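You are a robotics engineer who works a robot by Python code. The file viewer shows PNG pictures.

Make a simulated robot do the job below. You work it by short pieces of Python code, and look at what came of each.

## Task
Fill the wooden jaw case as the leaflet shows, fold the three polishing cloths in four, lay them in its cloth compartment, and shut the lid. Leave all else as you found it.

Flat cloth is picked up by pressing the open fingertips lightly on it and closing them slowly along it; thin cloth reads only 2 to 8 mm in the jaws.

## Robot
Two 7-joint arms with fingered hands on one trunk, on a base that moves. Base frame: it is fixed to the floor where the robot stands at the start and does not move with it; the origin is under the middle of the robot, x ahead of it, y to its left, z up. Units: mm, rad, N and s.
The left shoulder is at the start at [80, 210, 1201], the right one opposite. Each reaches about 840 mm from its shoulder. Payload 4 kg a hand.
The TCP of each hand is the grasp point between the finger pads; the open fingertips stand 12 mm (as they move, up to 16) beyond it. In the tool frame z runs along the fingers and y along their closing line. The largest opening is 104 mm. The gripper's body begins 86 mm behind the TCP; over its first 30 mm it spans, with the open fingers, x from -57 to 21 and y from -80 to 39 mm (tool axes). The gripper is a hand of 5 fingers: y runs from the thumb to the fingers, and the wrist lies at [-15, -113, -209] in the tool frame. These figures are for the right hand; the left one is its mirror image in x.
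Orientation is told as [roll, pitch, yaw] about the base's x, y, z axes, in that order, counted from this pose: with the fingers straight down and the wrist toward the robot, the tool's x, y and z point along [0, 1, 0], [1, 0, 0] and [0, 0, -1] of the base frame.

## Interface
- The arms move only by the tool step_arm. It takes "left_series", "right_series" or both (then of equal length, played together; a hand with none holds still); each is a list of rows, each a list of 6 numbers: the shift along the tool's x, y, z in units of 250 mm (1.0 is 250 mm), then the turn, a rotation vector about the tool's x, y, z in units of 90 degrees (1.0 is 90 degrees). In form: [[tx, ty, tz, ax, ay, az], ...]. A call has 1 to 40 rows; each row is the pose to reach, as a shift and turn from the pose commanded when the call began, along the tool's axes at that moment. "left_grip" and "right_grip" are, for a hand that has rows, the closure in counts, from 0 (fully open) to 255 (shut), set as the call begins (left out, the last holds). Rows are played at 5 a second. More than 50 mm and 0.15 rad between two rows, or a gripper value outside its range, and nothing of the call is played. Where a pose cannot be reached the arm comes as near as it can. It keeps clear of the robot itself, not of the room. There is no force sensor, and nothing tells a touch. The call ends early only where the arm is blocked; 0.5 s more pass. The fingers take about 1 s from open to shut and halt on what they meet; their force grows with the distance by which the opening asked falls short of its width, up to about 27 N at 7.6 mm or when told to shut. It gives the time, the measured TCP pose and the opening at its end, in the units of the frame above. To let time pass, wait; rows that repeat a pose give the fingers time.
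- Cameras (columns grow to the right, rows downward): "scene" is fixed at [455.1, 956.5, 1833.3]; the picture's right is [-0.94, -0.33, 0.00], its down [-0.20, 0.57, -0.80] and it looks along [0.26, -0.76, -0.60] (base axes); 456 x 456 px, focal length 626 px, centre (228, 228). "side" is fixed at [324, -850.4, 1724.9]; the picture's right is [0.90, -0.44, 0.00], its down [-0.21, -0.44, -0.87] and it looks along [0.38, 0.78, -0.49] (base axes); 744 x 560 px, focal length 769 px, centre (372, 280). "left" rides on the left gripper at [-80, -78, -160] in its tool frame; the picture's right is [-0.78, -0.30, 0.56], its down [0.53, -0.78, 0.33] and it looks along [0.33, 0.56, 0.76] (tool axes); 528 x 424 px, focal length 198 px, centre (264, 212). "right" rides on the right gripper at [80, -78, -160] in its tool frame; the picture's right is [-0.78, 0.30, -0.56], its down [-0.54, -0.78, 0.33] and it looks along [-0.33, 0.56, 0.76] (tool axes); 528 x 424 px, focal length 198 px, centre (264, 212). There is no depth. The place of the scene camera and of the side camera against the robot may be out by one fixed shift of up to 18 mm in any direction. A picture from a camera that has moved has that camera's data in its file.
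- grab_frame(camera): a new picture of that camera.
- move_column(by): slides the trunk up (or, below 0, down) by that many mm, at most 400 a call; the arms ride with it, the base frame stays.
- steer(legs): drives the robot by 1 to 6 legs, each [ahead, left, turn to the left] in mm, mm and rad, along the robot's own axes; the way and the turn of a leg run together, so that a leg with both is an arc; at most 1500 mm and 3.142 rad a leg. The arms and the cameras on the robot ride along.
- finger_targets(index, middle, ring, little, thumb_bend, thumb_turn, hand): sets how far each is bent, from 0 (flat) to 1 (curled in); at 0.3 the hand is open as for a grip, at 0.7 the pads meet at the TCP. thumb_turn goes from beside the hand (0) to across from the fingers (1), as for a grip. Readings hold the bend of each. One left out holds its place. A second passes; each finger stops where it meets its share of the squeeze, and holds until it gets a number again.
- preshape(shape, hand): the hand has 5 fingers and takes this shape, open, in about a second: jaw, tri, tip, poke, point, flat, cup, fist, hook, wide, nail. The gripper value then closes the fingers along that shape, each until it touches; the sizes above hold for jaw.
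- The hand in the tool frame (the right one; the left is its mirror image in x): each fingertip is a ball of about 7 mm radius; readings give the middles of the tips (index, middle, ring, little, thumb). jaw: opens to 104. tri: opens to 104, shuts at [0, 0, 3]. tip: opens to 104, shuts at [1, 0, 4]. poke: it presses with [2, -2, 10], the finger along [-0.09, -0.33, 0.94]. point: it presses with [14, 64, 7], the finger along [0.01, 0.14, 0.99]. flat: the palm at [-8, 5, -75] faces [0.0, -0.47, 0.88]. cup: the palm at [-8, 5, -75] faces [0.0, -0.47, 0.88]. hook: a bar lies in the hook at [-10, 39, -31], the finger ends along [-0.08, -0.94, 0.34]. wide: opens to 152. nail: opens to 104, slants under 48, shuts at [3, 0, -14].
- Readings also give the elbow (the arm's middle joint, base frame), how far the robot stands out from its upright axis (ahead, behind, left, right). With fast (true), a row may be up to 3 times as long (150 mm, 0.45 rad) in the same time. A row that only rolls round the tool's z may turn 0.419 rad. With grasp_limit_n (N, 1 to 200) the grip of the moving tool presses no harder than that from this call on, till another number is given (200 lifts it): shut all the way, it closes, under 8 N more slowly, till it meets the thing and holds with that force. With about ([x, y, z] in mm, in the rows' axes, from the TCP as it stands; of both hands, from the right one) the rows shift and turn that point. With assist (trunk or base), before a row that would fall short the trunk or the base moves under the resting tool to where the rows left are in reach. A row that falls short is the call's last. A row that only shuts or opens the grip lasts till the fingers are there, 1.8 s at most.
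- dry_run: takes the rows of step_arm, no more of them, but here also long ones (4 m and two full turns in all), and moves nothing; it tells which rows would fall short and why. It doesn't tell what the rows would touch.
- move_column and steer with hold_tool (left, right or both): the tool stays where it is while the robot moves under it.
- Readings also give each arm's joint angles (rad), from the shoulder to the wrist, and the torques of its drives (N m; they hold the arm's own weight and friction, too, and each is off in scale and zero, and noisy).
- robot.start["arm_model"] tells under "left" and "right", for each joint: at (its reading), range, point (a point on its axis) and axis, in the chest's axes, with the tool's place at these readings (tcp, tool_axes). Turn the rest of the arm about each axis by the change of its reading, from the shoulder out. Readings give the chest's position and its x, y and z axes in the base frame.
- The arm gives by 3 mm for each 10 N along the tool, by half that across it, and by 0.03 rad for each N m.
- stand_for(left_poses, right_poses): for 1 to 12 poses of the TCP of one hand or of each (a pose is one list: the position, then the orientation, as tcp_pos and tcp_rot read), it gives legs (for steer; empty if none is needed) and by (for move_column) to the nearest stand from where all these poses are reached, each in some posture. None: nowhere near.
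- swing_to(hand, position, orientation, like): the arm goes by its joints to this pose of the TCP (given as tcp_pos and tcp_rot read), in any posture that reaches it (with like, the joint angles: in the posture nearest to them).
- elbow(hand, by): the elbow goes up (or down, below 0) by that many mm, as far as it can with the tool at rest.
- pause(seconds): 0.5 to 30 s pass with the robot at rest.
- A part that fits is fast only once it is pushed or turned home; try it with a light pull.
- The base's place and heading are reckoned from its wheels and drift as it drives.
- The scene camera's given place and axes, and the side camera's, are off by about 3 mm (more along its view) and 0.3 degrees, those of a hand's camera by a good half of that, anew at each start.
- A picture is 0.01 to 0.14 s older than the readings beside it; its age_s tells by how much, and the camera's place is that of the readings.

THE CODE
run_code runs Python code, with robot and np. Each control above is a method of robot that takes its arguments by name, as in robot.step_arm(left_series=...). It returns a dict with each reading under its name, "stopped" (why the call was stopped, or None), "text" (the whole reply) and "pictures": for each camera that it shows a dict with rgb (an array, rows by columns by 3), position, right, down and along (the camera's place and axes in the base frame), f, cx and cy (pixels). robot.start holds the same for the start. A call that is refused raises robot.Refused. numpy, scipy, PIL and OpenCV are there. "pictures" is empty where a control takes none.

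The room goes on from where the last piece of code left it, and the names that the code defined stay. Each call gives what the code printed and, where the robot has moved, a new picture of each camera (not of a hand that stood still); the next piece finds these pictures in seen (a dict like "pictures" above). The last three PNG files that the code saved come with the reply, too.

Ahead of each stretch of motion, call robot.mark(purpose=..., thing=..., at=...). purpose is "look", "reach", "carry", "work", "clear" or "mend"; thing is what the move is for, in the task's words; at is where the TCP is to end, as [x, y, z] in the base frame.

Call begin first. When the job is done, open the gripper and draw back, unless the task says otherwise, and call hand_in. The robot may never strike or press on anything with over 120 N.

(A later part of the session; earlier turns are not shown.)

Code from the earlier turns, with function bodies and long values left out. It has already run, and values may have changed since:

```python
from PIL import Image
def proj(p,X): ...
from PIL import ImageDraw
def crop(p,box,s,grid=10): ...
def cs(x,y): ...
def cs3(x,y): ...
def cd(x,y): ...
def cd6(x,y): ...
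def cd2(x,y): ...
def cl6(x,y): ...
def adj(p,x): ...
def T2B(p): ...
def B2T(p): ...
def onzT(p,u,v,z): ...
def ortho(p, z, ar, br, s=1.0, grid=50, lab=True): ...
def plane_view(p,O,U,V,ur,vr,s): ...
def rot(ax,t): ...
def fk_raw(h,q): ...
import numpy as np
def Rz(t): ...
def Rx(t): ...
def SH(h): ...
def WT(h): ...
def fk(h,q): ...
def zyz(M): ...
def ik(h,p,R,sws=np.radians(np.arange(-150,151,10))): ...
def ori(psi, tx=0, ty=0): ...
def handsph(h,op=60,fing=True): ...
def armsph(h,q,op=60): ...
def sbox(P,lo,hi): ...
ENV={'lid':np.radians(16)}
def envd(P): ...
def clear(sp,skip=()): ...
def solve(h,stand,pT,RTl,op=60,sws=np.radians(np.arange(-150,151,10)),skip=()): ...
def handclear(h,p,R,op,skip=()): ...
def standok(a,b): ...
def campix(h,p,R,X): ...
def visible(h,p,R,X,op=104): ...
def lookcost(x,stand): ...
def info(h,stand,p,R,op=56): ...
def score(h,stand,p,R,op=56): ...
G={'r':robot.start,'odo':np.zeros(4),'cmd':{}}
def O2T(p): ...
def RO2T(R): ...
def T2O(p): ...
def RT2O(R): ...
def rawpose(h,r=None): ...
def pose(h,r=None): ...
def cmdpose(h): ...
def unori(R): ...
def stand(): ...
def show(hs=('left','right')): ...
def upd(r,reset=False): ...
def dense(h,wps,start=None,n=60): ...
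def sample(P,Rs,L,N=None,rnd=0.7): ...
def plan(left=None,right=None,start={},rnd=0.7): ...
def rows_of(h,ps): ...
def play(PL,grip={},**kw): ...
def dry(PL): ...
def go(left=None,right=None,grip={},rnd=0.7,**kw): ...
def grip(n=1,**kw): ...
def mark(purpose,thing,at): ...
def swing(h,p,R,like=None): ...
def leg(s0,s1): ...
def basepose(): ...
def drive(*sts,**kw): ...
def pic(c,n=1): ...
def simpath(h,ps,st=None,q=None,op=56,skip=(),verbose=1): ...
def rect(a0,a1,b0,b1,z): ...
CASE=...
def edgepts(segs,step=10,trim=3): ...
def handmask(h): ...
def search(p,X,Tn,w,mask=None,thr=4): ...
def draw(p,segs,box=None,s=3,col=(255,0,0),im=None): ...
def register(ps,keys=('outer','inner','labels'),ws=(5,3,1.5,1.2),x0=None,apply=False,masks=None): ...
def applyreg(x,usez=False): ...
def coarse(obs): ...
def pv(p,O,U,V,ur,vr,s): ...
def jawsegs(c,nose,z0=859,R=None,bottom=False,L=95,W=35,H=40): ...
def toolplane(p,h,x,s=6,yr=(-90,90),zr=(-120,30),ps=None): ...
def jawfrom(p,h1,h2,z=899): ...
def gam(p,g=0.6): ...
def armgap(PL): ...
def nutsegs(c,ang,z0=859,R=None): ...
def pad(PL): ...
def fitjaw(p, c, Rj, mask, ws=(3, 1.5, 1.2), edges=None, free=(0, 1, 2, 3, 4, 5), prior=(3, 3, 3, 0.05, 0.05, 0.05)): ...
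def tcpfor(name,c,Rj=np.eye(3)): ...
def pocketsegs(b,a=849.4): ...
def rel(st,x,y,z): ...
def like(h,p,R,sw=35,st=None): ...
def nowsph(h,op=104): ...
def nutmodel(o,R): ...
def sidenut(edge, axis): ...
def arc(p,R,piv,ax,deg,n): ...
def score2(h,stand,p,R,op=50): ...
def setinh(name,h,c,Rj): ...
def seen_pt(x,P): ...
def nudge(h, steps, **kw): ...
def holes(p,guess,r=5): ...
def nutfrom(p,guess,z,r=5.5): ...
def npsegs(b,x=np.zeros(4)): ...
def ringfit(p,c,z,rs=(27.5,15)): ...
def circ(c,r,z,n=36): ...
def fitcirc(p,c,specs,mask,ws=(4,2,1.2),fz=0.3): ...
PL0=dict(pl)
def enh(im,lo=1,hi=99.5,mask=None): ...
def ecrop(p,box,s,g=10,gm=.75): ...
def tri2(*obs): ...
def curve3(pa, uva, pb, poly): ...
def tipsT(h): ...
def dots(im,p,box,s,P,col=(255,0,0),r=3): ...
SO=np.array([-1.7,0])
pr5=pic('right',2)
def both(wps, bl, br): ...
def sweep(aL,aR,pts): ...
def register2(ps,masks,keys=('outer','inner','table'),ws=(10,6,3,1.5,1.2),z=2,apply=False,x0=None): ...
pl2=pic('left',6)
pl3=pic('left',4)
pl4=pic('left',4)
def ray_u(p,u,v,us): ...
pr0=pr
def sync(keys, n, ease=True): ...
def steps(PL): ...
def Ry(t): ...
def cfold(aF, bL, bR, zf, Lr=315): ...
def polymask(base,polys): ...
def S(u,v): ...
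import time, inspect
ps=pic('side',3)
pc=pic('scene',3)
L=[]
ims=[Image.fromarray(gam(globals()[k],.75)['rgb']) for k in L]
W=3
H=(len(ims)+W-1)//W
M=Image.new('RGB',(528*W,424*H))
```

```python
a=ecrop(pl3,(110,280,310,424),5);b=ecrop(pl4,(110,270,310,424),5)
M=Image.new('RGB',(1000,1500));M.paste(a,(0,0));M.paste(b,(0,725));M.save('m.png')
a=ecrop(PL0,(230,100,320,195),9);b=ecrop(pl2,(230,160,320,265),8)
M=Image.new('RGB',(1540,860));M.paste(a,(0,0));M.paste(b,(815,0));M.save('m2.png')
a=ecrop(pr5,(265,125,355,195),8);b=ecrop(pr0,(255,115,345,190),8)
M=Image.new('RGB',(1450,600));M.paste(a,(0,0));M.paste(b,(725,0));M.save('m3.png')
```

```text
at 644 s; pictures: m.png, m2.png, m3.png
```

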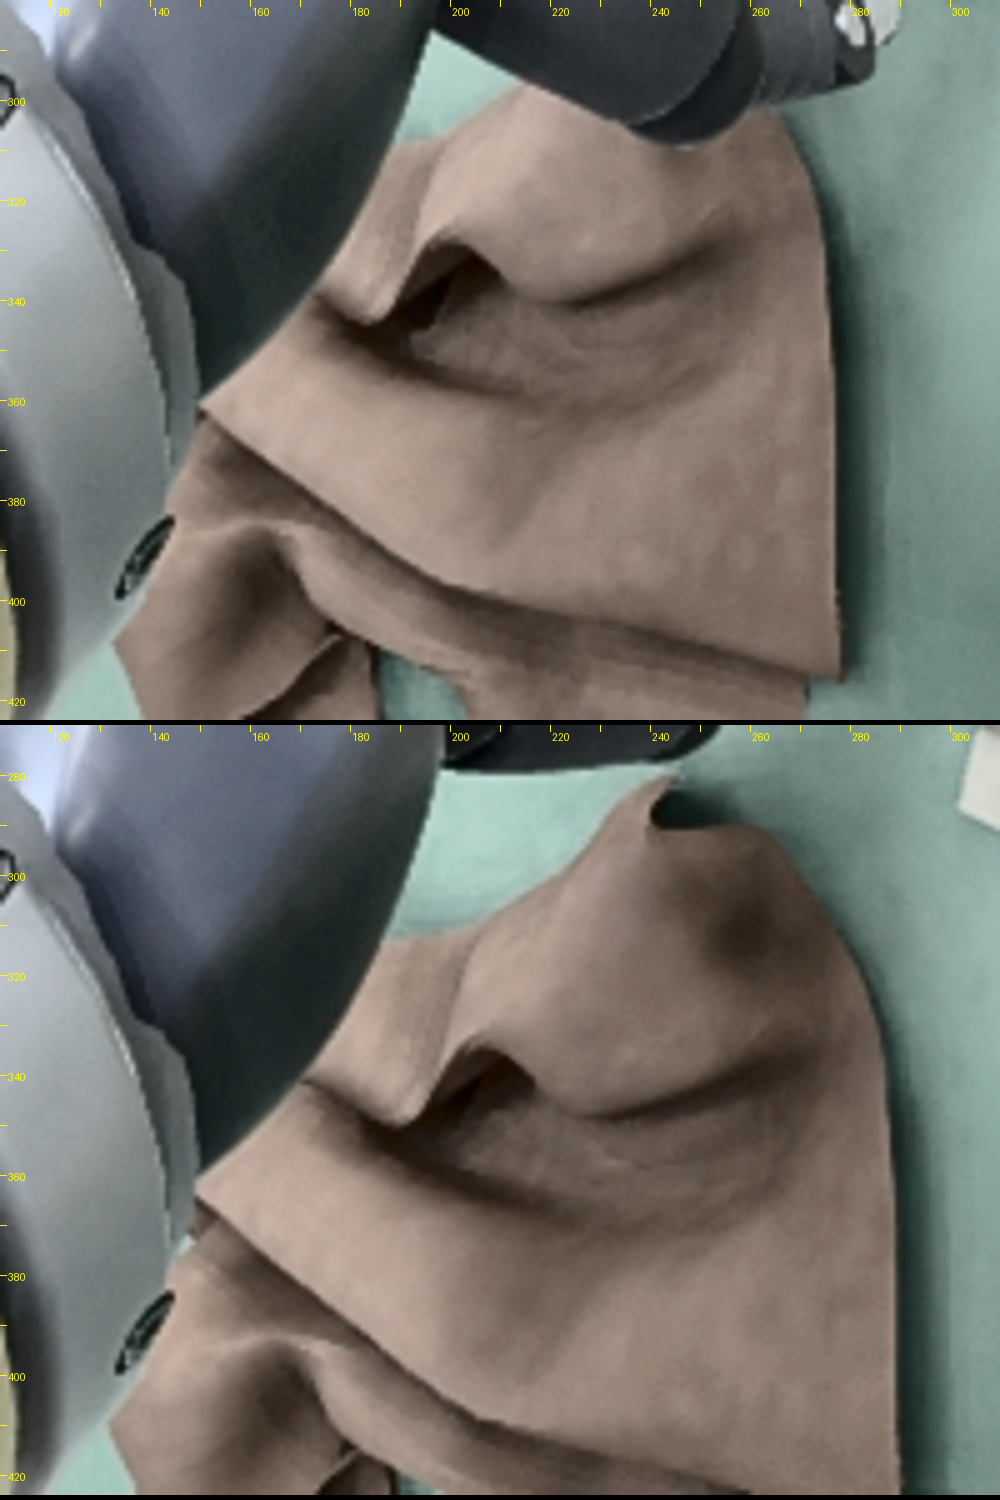

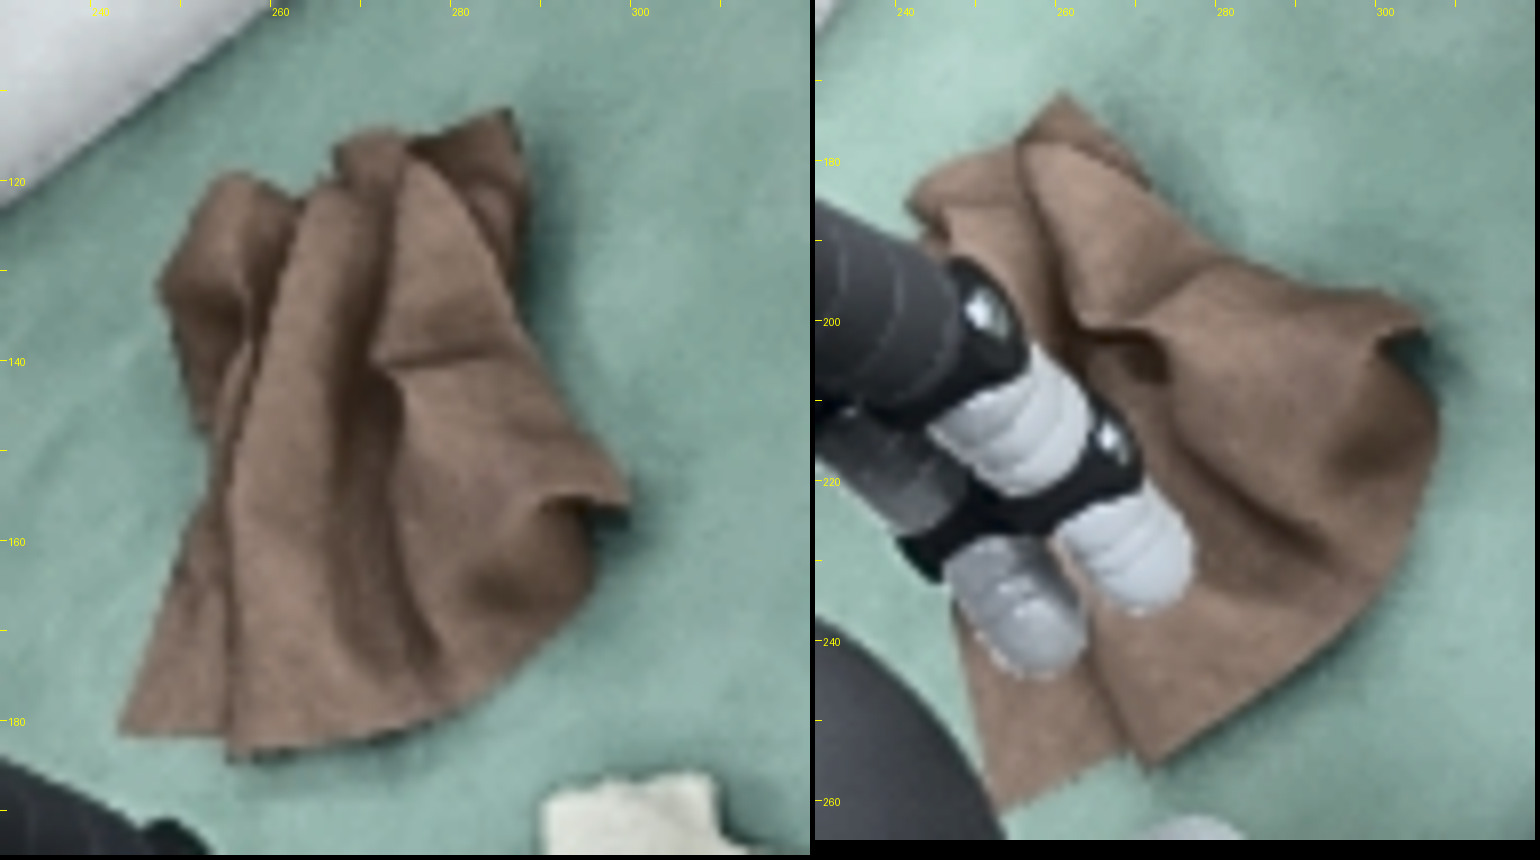

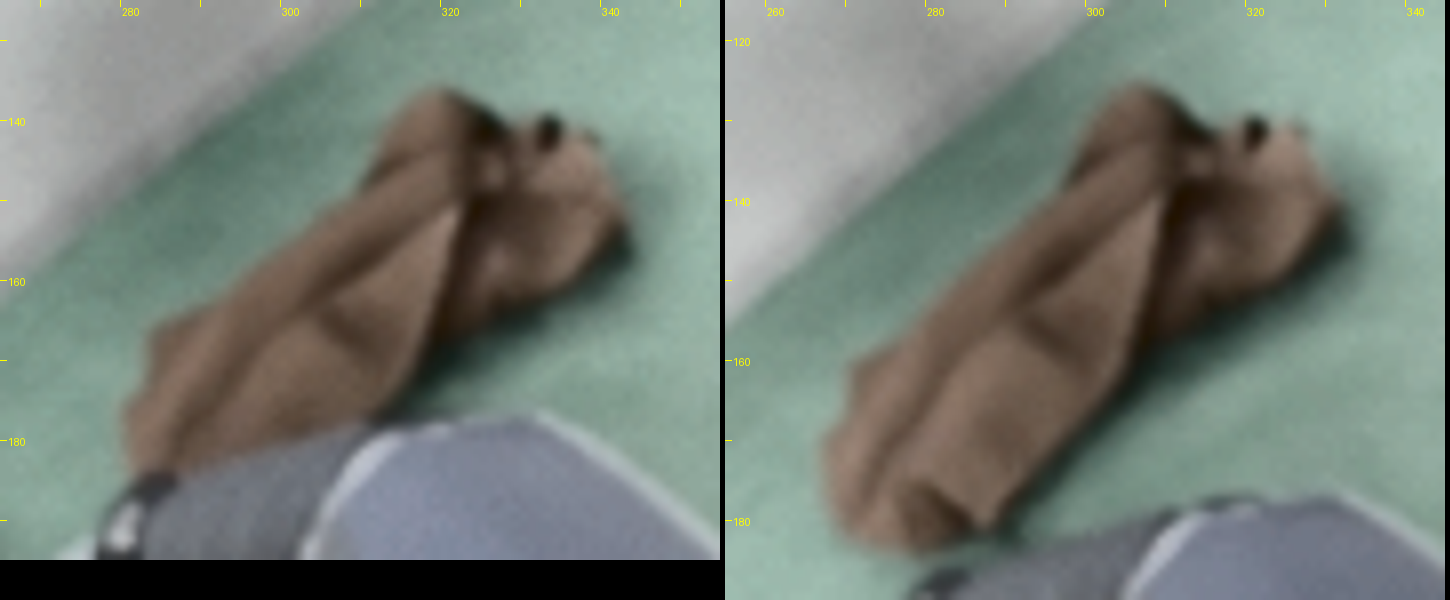

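```python
mark('reach','brown polishing cloth',(830,1215,1061))
drive((340,870,20));show()
pl=pic('left',3);pr=pic('right',3);ps=pic('side',3)
Image.fromarray(gam(pl,.75)['rgb']).resize((1320,1060),Image.LANCZOS).save('l.png')
Image.fromarray(gam(pr,.75)['rgb']).resize((1320,1060),Image.LANCZOS).save('r.png')
```

```text
[[293.97 766.91   0.35]]
base [342.3 870.6  21.8]
t 648.6 stopped None stand [ 347.9  875.4   21.7 1221.6]
left [ 818.6 1241.6 1059.3] [ -8.5 -10.    0.1] open 24.8 tri q [0.649, 0.977, -0.757, 1.662, 0.888, -1.457, -0.044] elb [ 452. 1310. 1040.]
right [ 893.1 1035.  1058.2] [61.6 -9.9  0.1] open 24.7 tri q [0.665, 1.501, -1.415, 1.611, 1.29, -0.934, 0.295] elb [ 777.  604. 1197.]
t 648.6 stopped None stand [ 347.9  875.4   21.7 1221.6]
left [ 818.6 1241.6 1059.3] [ -8.5 -10.    0.1] open 24.8 tri q [0.649, 0.977, -0.757, 1.662, 0.888, -1.457, -0.044] elb [ 452. 1310. 1040.]
right [ 893.1 1035.  1058.2] [61.6 -9.9  0.1] open 24.7 tri q [0.665, 1.501, -1.415, 1.611, 1.29, -0.934, 0.295] elb [ 777.  604. 1197.]
at 649 s; pictures: scene, right, left, side, l.png, r.png
```

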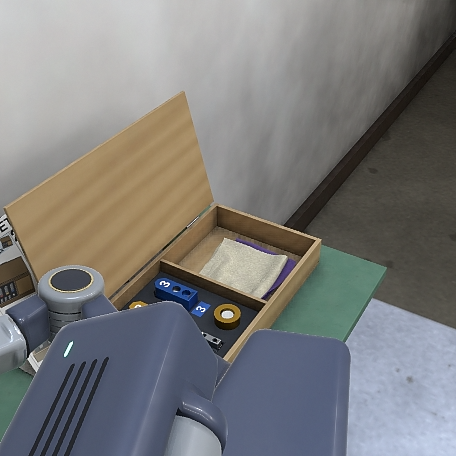

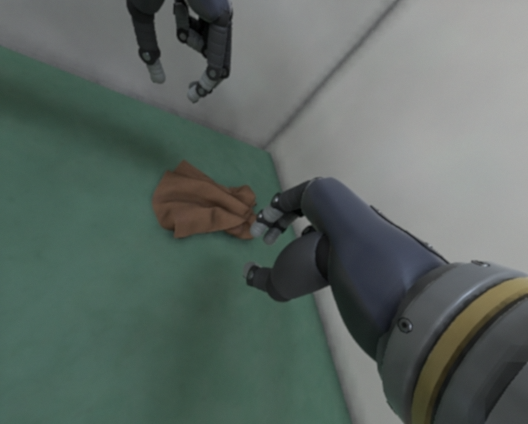

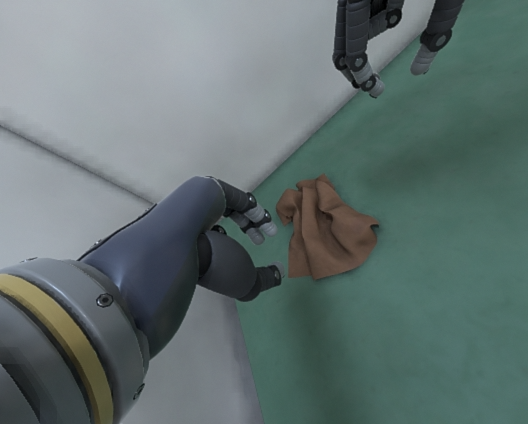

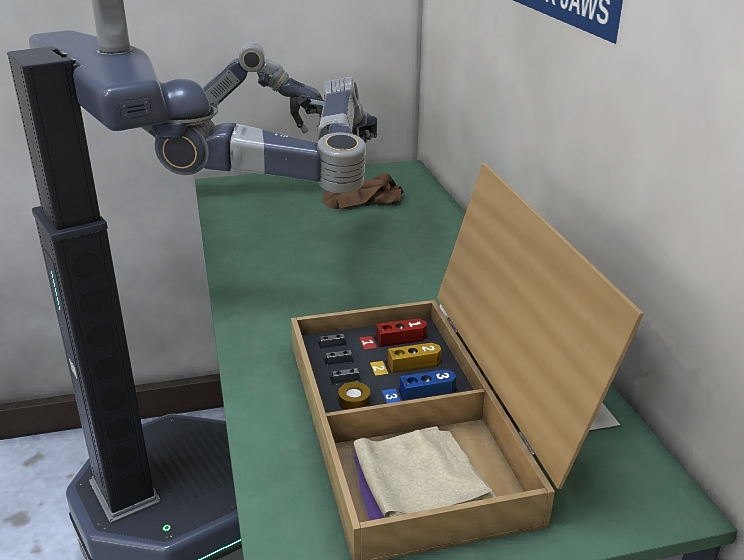

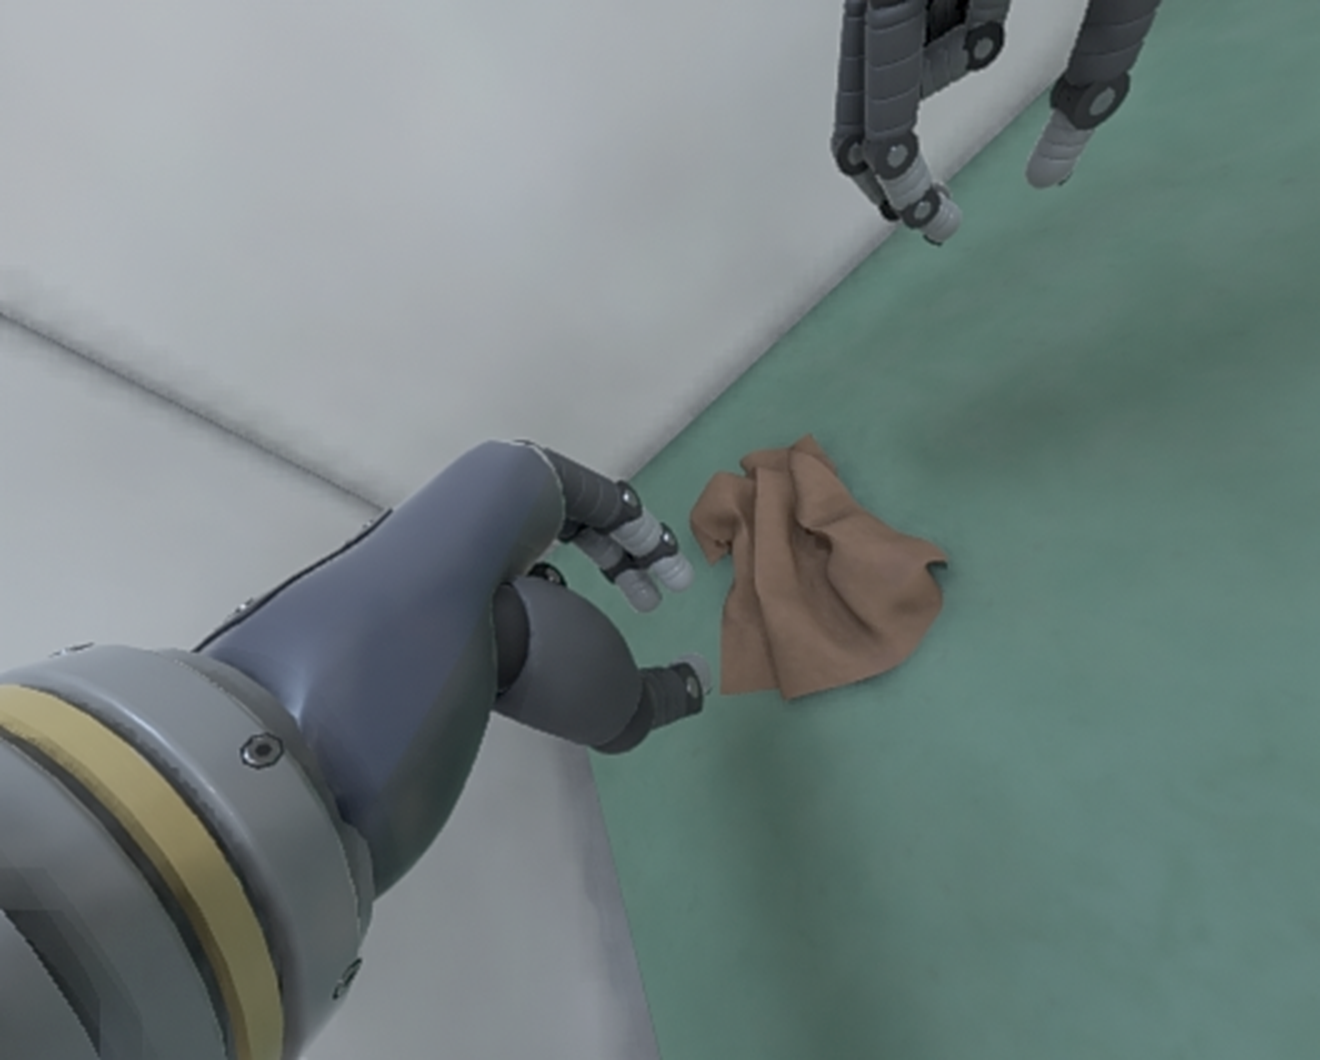

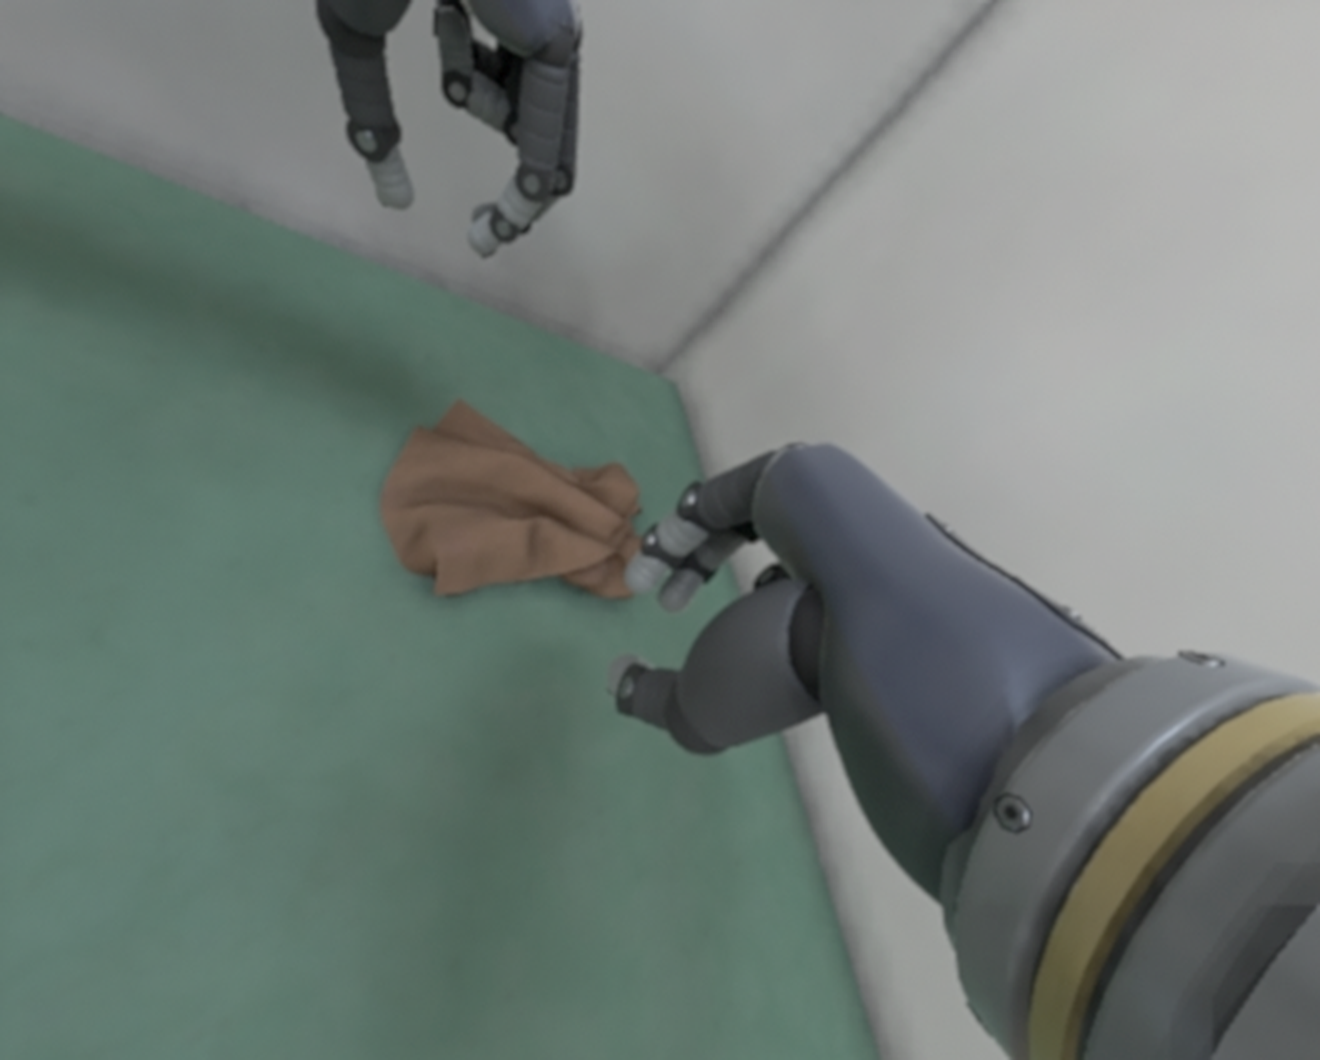

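```python
pl=pic('left',5);pr=pic('right',5)
ecrop(pl,(268,165,388,285),10).save('l.png')
ecrop(pr,(142,150,272,250),10).save('r.png')
# table edges
for u,v in [(236,300),(250,365),(262,420),(256,187),(340,112),(420,33)]: print('L',u,v,onzT(pl,u,v,859).round(0))
for u,v in [(0,47),(130,96),(269,151),(285,195),(330,360),(350,420)]: print('R',u,v,onzT(pr,u,v,859).round(0))
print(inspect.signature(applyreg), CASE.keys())
print(CASE['table'])
```

```text
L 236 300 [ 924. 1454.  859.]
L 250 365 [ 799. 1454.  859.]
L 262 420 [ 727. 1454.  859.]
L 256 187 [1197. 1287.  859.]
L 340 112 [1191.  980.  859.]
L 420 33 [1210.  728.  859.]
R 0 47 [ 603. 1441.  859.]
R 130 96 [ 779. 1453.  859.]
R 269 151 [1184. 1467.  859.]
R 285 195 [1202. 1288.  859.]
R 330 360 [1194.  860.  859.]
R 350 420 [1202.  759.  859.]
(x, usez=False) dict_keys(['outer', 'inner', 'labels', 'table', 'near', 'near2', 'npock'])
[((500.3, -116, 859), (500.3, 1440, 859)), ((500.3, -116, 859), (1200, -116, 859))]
at 649 s; pictures: l.png, r.png
```

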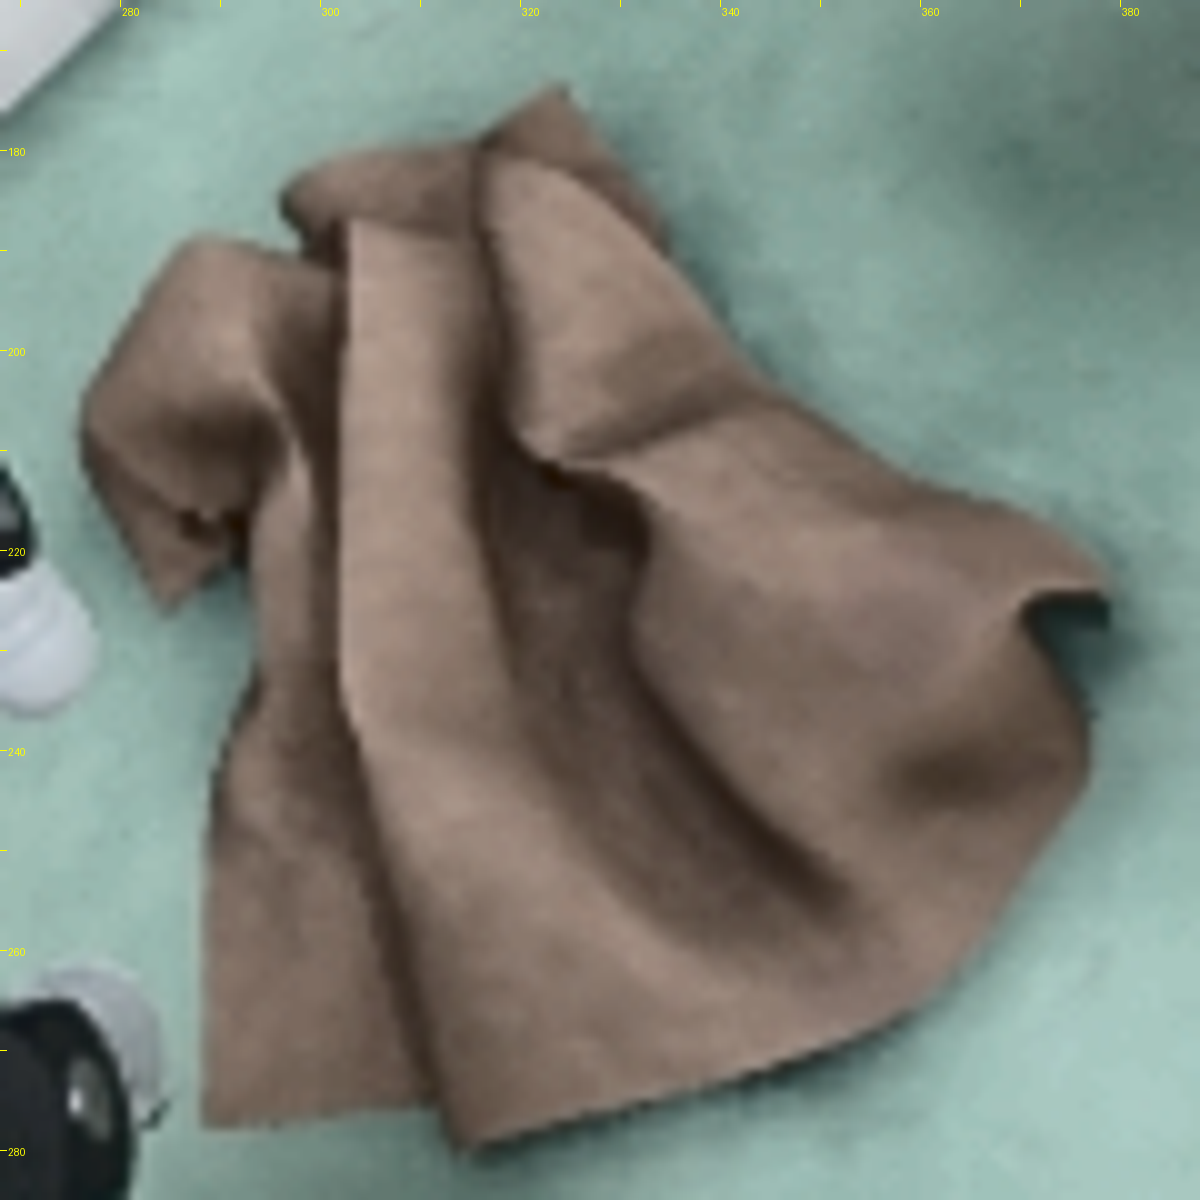

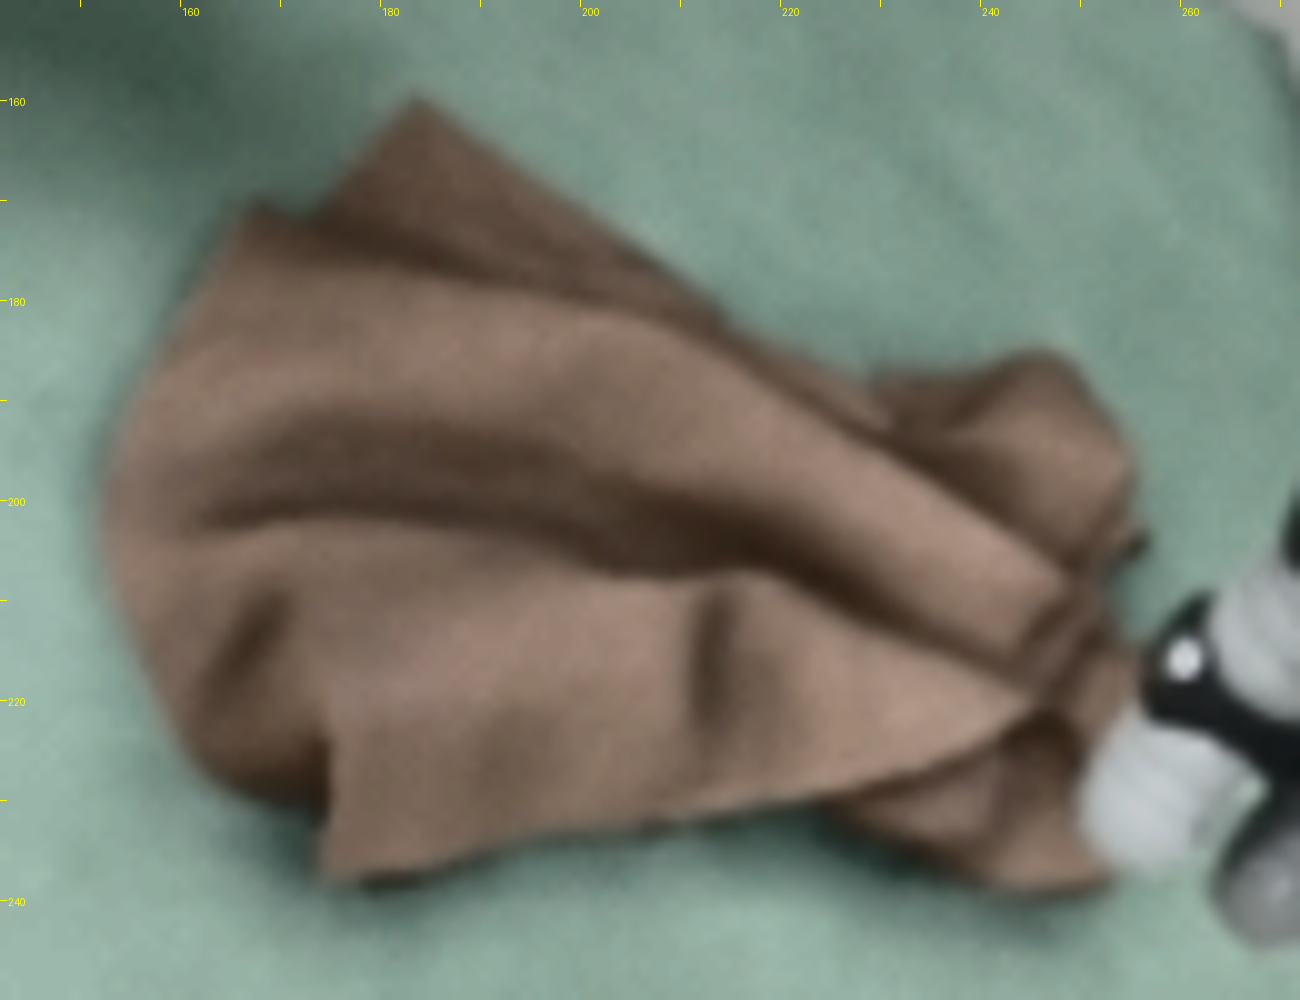

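```python
print('A');A=tri2((pl,378.8,225),(pr,174,238))
print('A side');tri2((pl,378.8,225),(pr,174,238),S(339.5,208))
print('wave top');tri2((pl,370,225.5),(pr,175,222))
print('Z');Z=tri2((pl,314.5,280),(pr,166.5,170.5))
print('B');Bc=tri2((pl,288,277.7),(pr,183.7,159.5))
print('ridge far');tri2((pl,303,187),(pr,249,207.5))
print('flap far');tri2((pl,316,181),(pr,244.5,220.5))
print('C');tri2((pl,324,174),(pr,254,237))
print('kink');tri2((pl,322,211),(pr,217,207))
for z in (862,868,874):
    pts=np.array([onzT(pl,u,v,z) for u,v in [(377,237),(376.7,242),(370,252),(365,261),(358,267),(345,271.5),(330,276),(314.5,280)]])
    print(z,pts[:,:2].round(0).tolist(),np.linalg.norm(np.diff(pts,axis=0),axis=1).sum().round(0))
a=ortho(gam(pl,.7),866,(800,1150),(1080,1350),2.6);b=ortho(gam(pr,.7),866,(800,1150),(1080,1350),2.6)
M=Image.new('RGB',(a.width*2+10,a.height));M.paste(a,(0,0));M.paste(b,(a.width+10,0));M.save('m.png')
```

```text
A
[ 872.8 1125.9  857. ] miss [0.7, 0.7]
A side
[ 870.2 1125.4  862.8] miss [1.6, 2.2, 1.4]
wave top
[ 864.6 1140.5  890.3] miss [0.4, 0.4]
Z
[ 857.3 1271.   859.7] miss [1.0, 1.0]
B
[ 893.1 1317.1  856.5] miss [0.9, 0.9]
ridge far
[1006.9 1180.3  912.7] miss [0.0, 0.0]
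flap far
[ 997.  1152.4  907.4] miss [3.0, 3.0]
C
[1032.1 1128.2  878.3] miss [0.9, 0.9]
kink
[ 944.  1182.4  891.7] miss [0.4, 0.4]
862 [[856.0, 1142.0], [850.0, 1148.0], [843.0, 1167.0], [836.0, 1182.0], [834.0, 1196.0], [840.0, 1218.0], [848.0, 1243.0], [857.0, 1271.0]] 138.0
868 [[854.0, 1143.0], [847.0, 1149.0], [840.0, 1167.0], [833.0, 1182.0], [832.0, 1196.0], [837.0, 1217.0], [845.0, 1242.0], [854.0, 1269.0]] 135.0
874 [[851.0, 1144.0], [845.0, 1150.0], [838.0, 1167.0], [831.0, 1182.0], [829.0, 1196.0], [835.0, 1216.0], [842.0, 1241.0], [852.0, 1268.0]] 133.0
at 649 s; pictures: m.png
```

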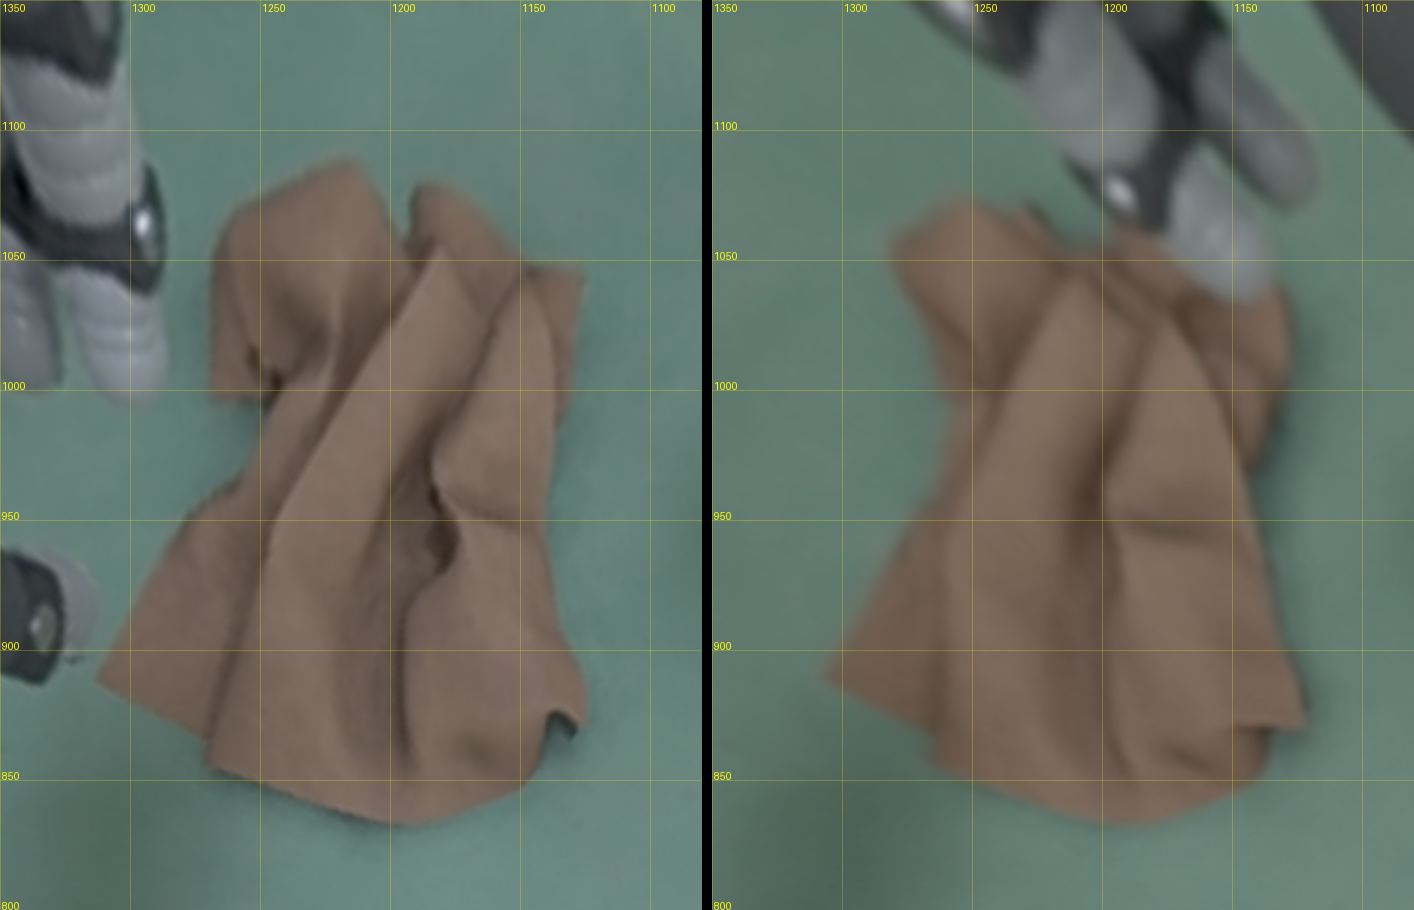

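```python
print(onzT(*S(339.5,208),861).round(0))
applyreg(np.array([-3,11,2,0.]))
pl=pic('left',5);pr=pic('right',5);ps=pic('side',3)
show()
A=onzT(pl,378.8,225,861);print(A.round(1),onzT(pr,174,238,861).round(1))
Bc=onzT(pl,288,277.7,861);print(Bc.round(1),onzT(pr,183.7,159.5,861).round(1))
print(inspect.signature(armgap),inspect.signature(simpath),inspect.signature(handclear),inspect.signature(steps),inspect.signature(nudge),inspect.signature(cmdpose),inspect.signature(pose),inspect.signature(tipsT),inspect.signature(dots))
print(ENV)
G['cmd'].pop('left',None);G['cmd'].pop('right',None)
for psi in (15,25,35):
    PL=plan(left=[((900,1280,1020),ori(8,-6,0),30)],right=[((895,1125,935),ori(psi,-3,-4),30)])
    print(psi,{h:len(v) for h,v in PL.items()});print(armgap(PL))
    for h in PL: print(simpath(h,PL[h],op=30))
```

```text
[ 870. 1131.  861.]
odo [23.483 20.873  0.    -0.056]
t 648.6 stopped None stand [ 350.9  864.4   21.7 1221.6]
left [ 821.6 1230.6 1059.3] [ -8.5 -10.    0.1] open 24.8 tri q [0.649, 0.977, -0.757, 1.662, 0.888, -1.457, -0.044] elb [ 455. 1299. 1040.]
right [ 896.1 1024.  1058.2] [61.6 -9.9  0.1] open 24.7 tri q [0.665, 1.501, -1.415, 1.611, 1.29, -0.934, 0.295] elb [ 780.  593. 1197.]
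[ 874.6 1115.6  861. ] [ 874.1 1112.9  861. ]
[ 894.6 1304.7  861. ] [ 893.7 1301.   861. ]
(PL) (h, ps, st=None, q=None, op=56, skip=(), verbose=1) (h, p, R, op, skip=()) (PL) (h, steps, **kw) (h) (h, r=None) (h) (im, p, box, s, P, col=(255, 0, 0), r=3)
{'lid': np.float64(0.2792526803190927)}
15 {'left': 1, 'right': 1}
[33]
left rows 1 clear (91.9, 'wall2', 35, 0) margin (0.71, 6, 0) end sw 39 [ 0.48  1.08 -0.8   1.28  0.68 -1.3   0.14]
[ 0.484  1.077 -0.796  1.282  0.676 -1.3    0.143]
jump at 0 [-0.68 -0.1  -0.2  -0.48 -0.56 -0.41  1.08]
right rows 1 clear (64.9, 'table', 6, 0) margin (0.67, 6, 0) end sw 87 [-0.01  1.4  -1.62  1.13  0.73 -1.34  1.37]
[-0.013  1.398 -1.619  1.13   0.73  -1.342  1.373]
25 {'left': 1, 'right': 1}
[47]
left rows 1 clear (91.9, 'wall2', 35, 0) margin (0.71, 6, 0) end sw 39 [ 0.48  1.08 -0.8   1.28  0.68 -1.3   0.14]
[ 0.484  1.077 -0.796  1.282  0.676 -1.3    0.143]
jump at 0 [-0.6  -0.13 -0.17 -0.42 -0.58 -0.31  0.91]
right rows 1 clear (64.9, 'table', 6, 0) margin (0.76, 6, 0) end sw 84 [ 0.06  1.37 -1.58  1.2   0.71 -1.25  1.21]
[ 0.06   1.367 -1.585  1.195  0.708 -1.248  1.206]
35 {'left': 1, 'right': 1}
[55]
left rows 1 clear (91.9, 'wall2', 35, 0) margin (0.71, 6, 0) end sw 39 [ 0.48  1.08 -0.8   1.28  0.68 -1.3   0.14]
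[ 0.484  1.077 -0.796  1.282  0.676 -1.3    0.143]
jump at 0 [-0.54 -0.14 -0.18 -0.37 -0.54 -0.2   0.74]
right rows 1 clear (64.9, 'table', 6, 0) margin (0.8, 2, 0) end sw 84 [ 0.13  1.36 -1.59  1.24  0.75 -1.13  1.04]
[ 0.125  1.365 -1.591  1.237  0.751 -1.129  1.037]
at 649 s; pictures: none, as the robot has not moved
```

```python
for sp in (1,0.7,0.5):
    PL=plan(left=[((900,1280,1020),ori(8,-6,0),sp)],right=[((895,1125,935),ori(25,-3,-4),sp)])
    print(sp,{h:len(v) for h,v in PL.items()},steps(PL),armgap(PL))
for h in PL: simpath(h,PL[h],op=30)
print(dry(PL))
print(np.round(G['r']['right_fingertips'],1),np.round(G['r']['left_fingertips'],1))
```

```text
left max mm 18.8 max rad 0.055
right max mm 29.8 max rad 0.123
1 {'left': 7, 'right': 7} None [144, 114, 78, 50, 38, 43, 47]
left max mm 13.6 max rad 0.04
right max mm 21.5 max rad 0.089
0.7 {'left': 9, 'right': 9} None [144, 126, 99, 74, 54, 41, 38, 44, 47]
left max mm 9.7 max rad 0.029
right max mm 15.3 max rad 0.063
0.5 {'left': 12, 'right': 12} None [145, 136, 116, 97, 79, 63, 50, 41, 37, 39, 45, 47]
left rows 12 clear (81.1, 'wall2', 35, 0) margin (0.57, 6, 0) end sw 36 [ 0.46  1.06 -0.74  1.28  0.64 -1.32  0.12]
right rows 12 clear (64.9, 'table', 6, 11) margin (0.67, 2, 0) end sw 81 [ 0.06  1.34 -1.54  1.2   0.67 -1.27  1.18]
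['every row is in reach']
None
[[  9.6  19.4   3.7]
 [ -8.6  19.    4.1]
 [-24.9  -7.  -55.1]
 [-36.5  -7.8 -61.9]
 [  0.5 -20.2   3. ]] [[ -9.9  19.    4.3]
 [  9.1  18.2   4.3]
 [ 24.8  -6.5 -55.9]
 [ 37.2  -9.8 -61.5]
 [ -0.2 -20.3   3.2]]
at 649 s; pictures: scene, side
```

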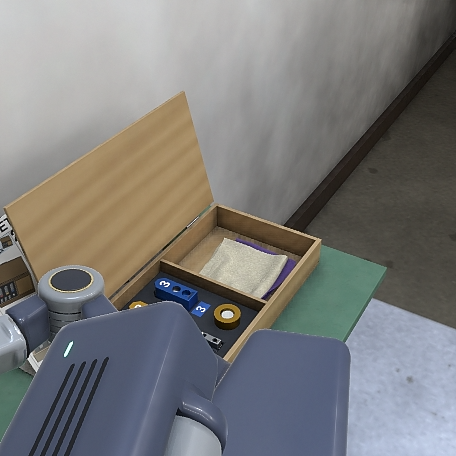

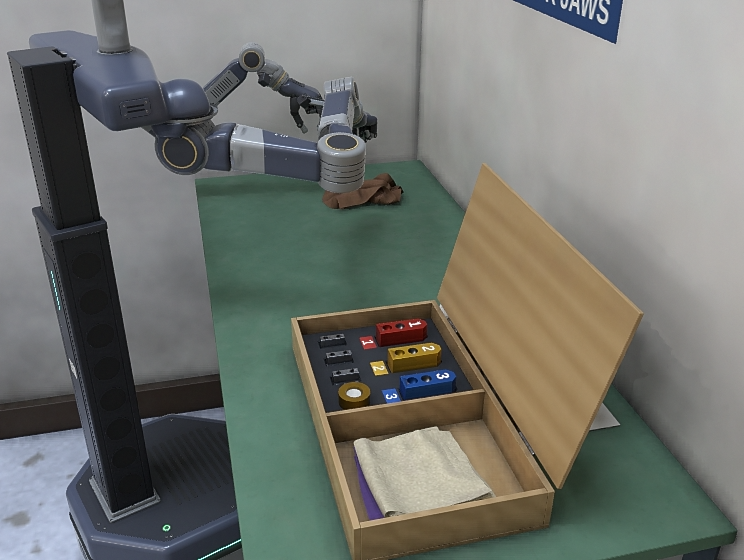

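```python
PL=plan(left=[((900,1285,1035),ori(2,-6,0),.8)],right=[((893,1105,965),ori(32,-4,-3),.8),((895,1124,925),ori(26,-3,-3),.6)])
print(steps(PL),armgap(PL))
for h in PL: simpath(h,PL[h],op=30)
if min(armgap(PL))>40:
    mark('reach','right corner of the brown polishing cloth',(895,1124,870))
    play(PL,{'left':185,'right':180});show()
    pl=pic('left',4);pr=pic('right',4);ps=pic('side',3)
    ecrop(pr,(170,140,370,330),6).save('r.png');ecrop(pl,(240,150,440,340),6).save('l.png')
```

```text
left max mm 13.4 max rad 0.027
right max mm 23.1 max rad 0.097
None [144, 127, 100, 76, 58, 48, 53, 65, 69]
left rows 9 clear (80.9, 'wall2', 35, 0) margin (0.57, 6, 0) end sw 36 [ 0.47  1.1  -0.72  1.24  0.75 -1.33 -0.02]
right rows 9 clear (54.9, 'table', 6, 8) margin (0.67, 2, 0) end sw 81 [ 0.08  1.32 -1.56  1.2   0.67 -1.23  1.18]
left joints allow a turn about the tool's z of: [1.222, -2.094] | right joints allow a turn about the tool's z of: [1.222, -1.92]
t 650.9 stopped None stand [ 351.3  864.7   21.7 1220. ]
left [ 899.8 1283.4 1035.5] [ 2.  -6.1 -0.2] open 27.8 tri q [0.485, 1.117, -0.747, 1.246, 0.773, -1.323, -0.002] elb [ 504. 1298. 1075.]
right [ 895.2 1123.5  925.5] [26.1 -3.  -3.1] open 29.8 tri q [0.079, 1.372, -1.621, 1.204, 0.723, -1.199, 1.216] elb [ 784.  765. 1160.]
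at 651 s; pictures: scene, right, left, side, r.png, l.png
```

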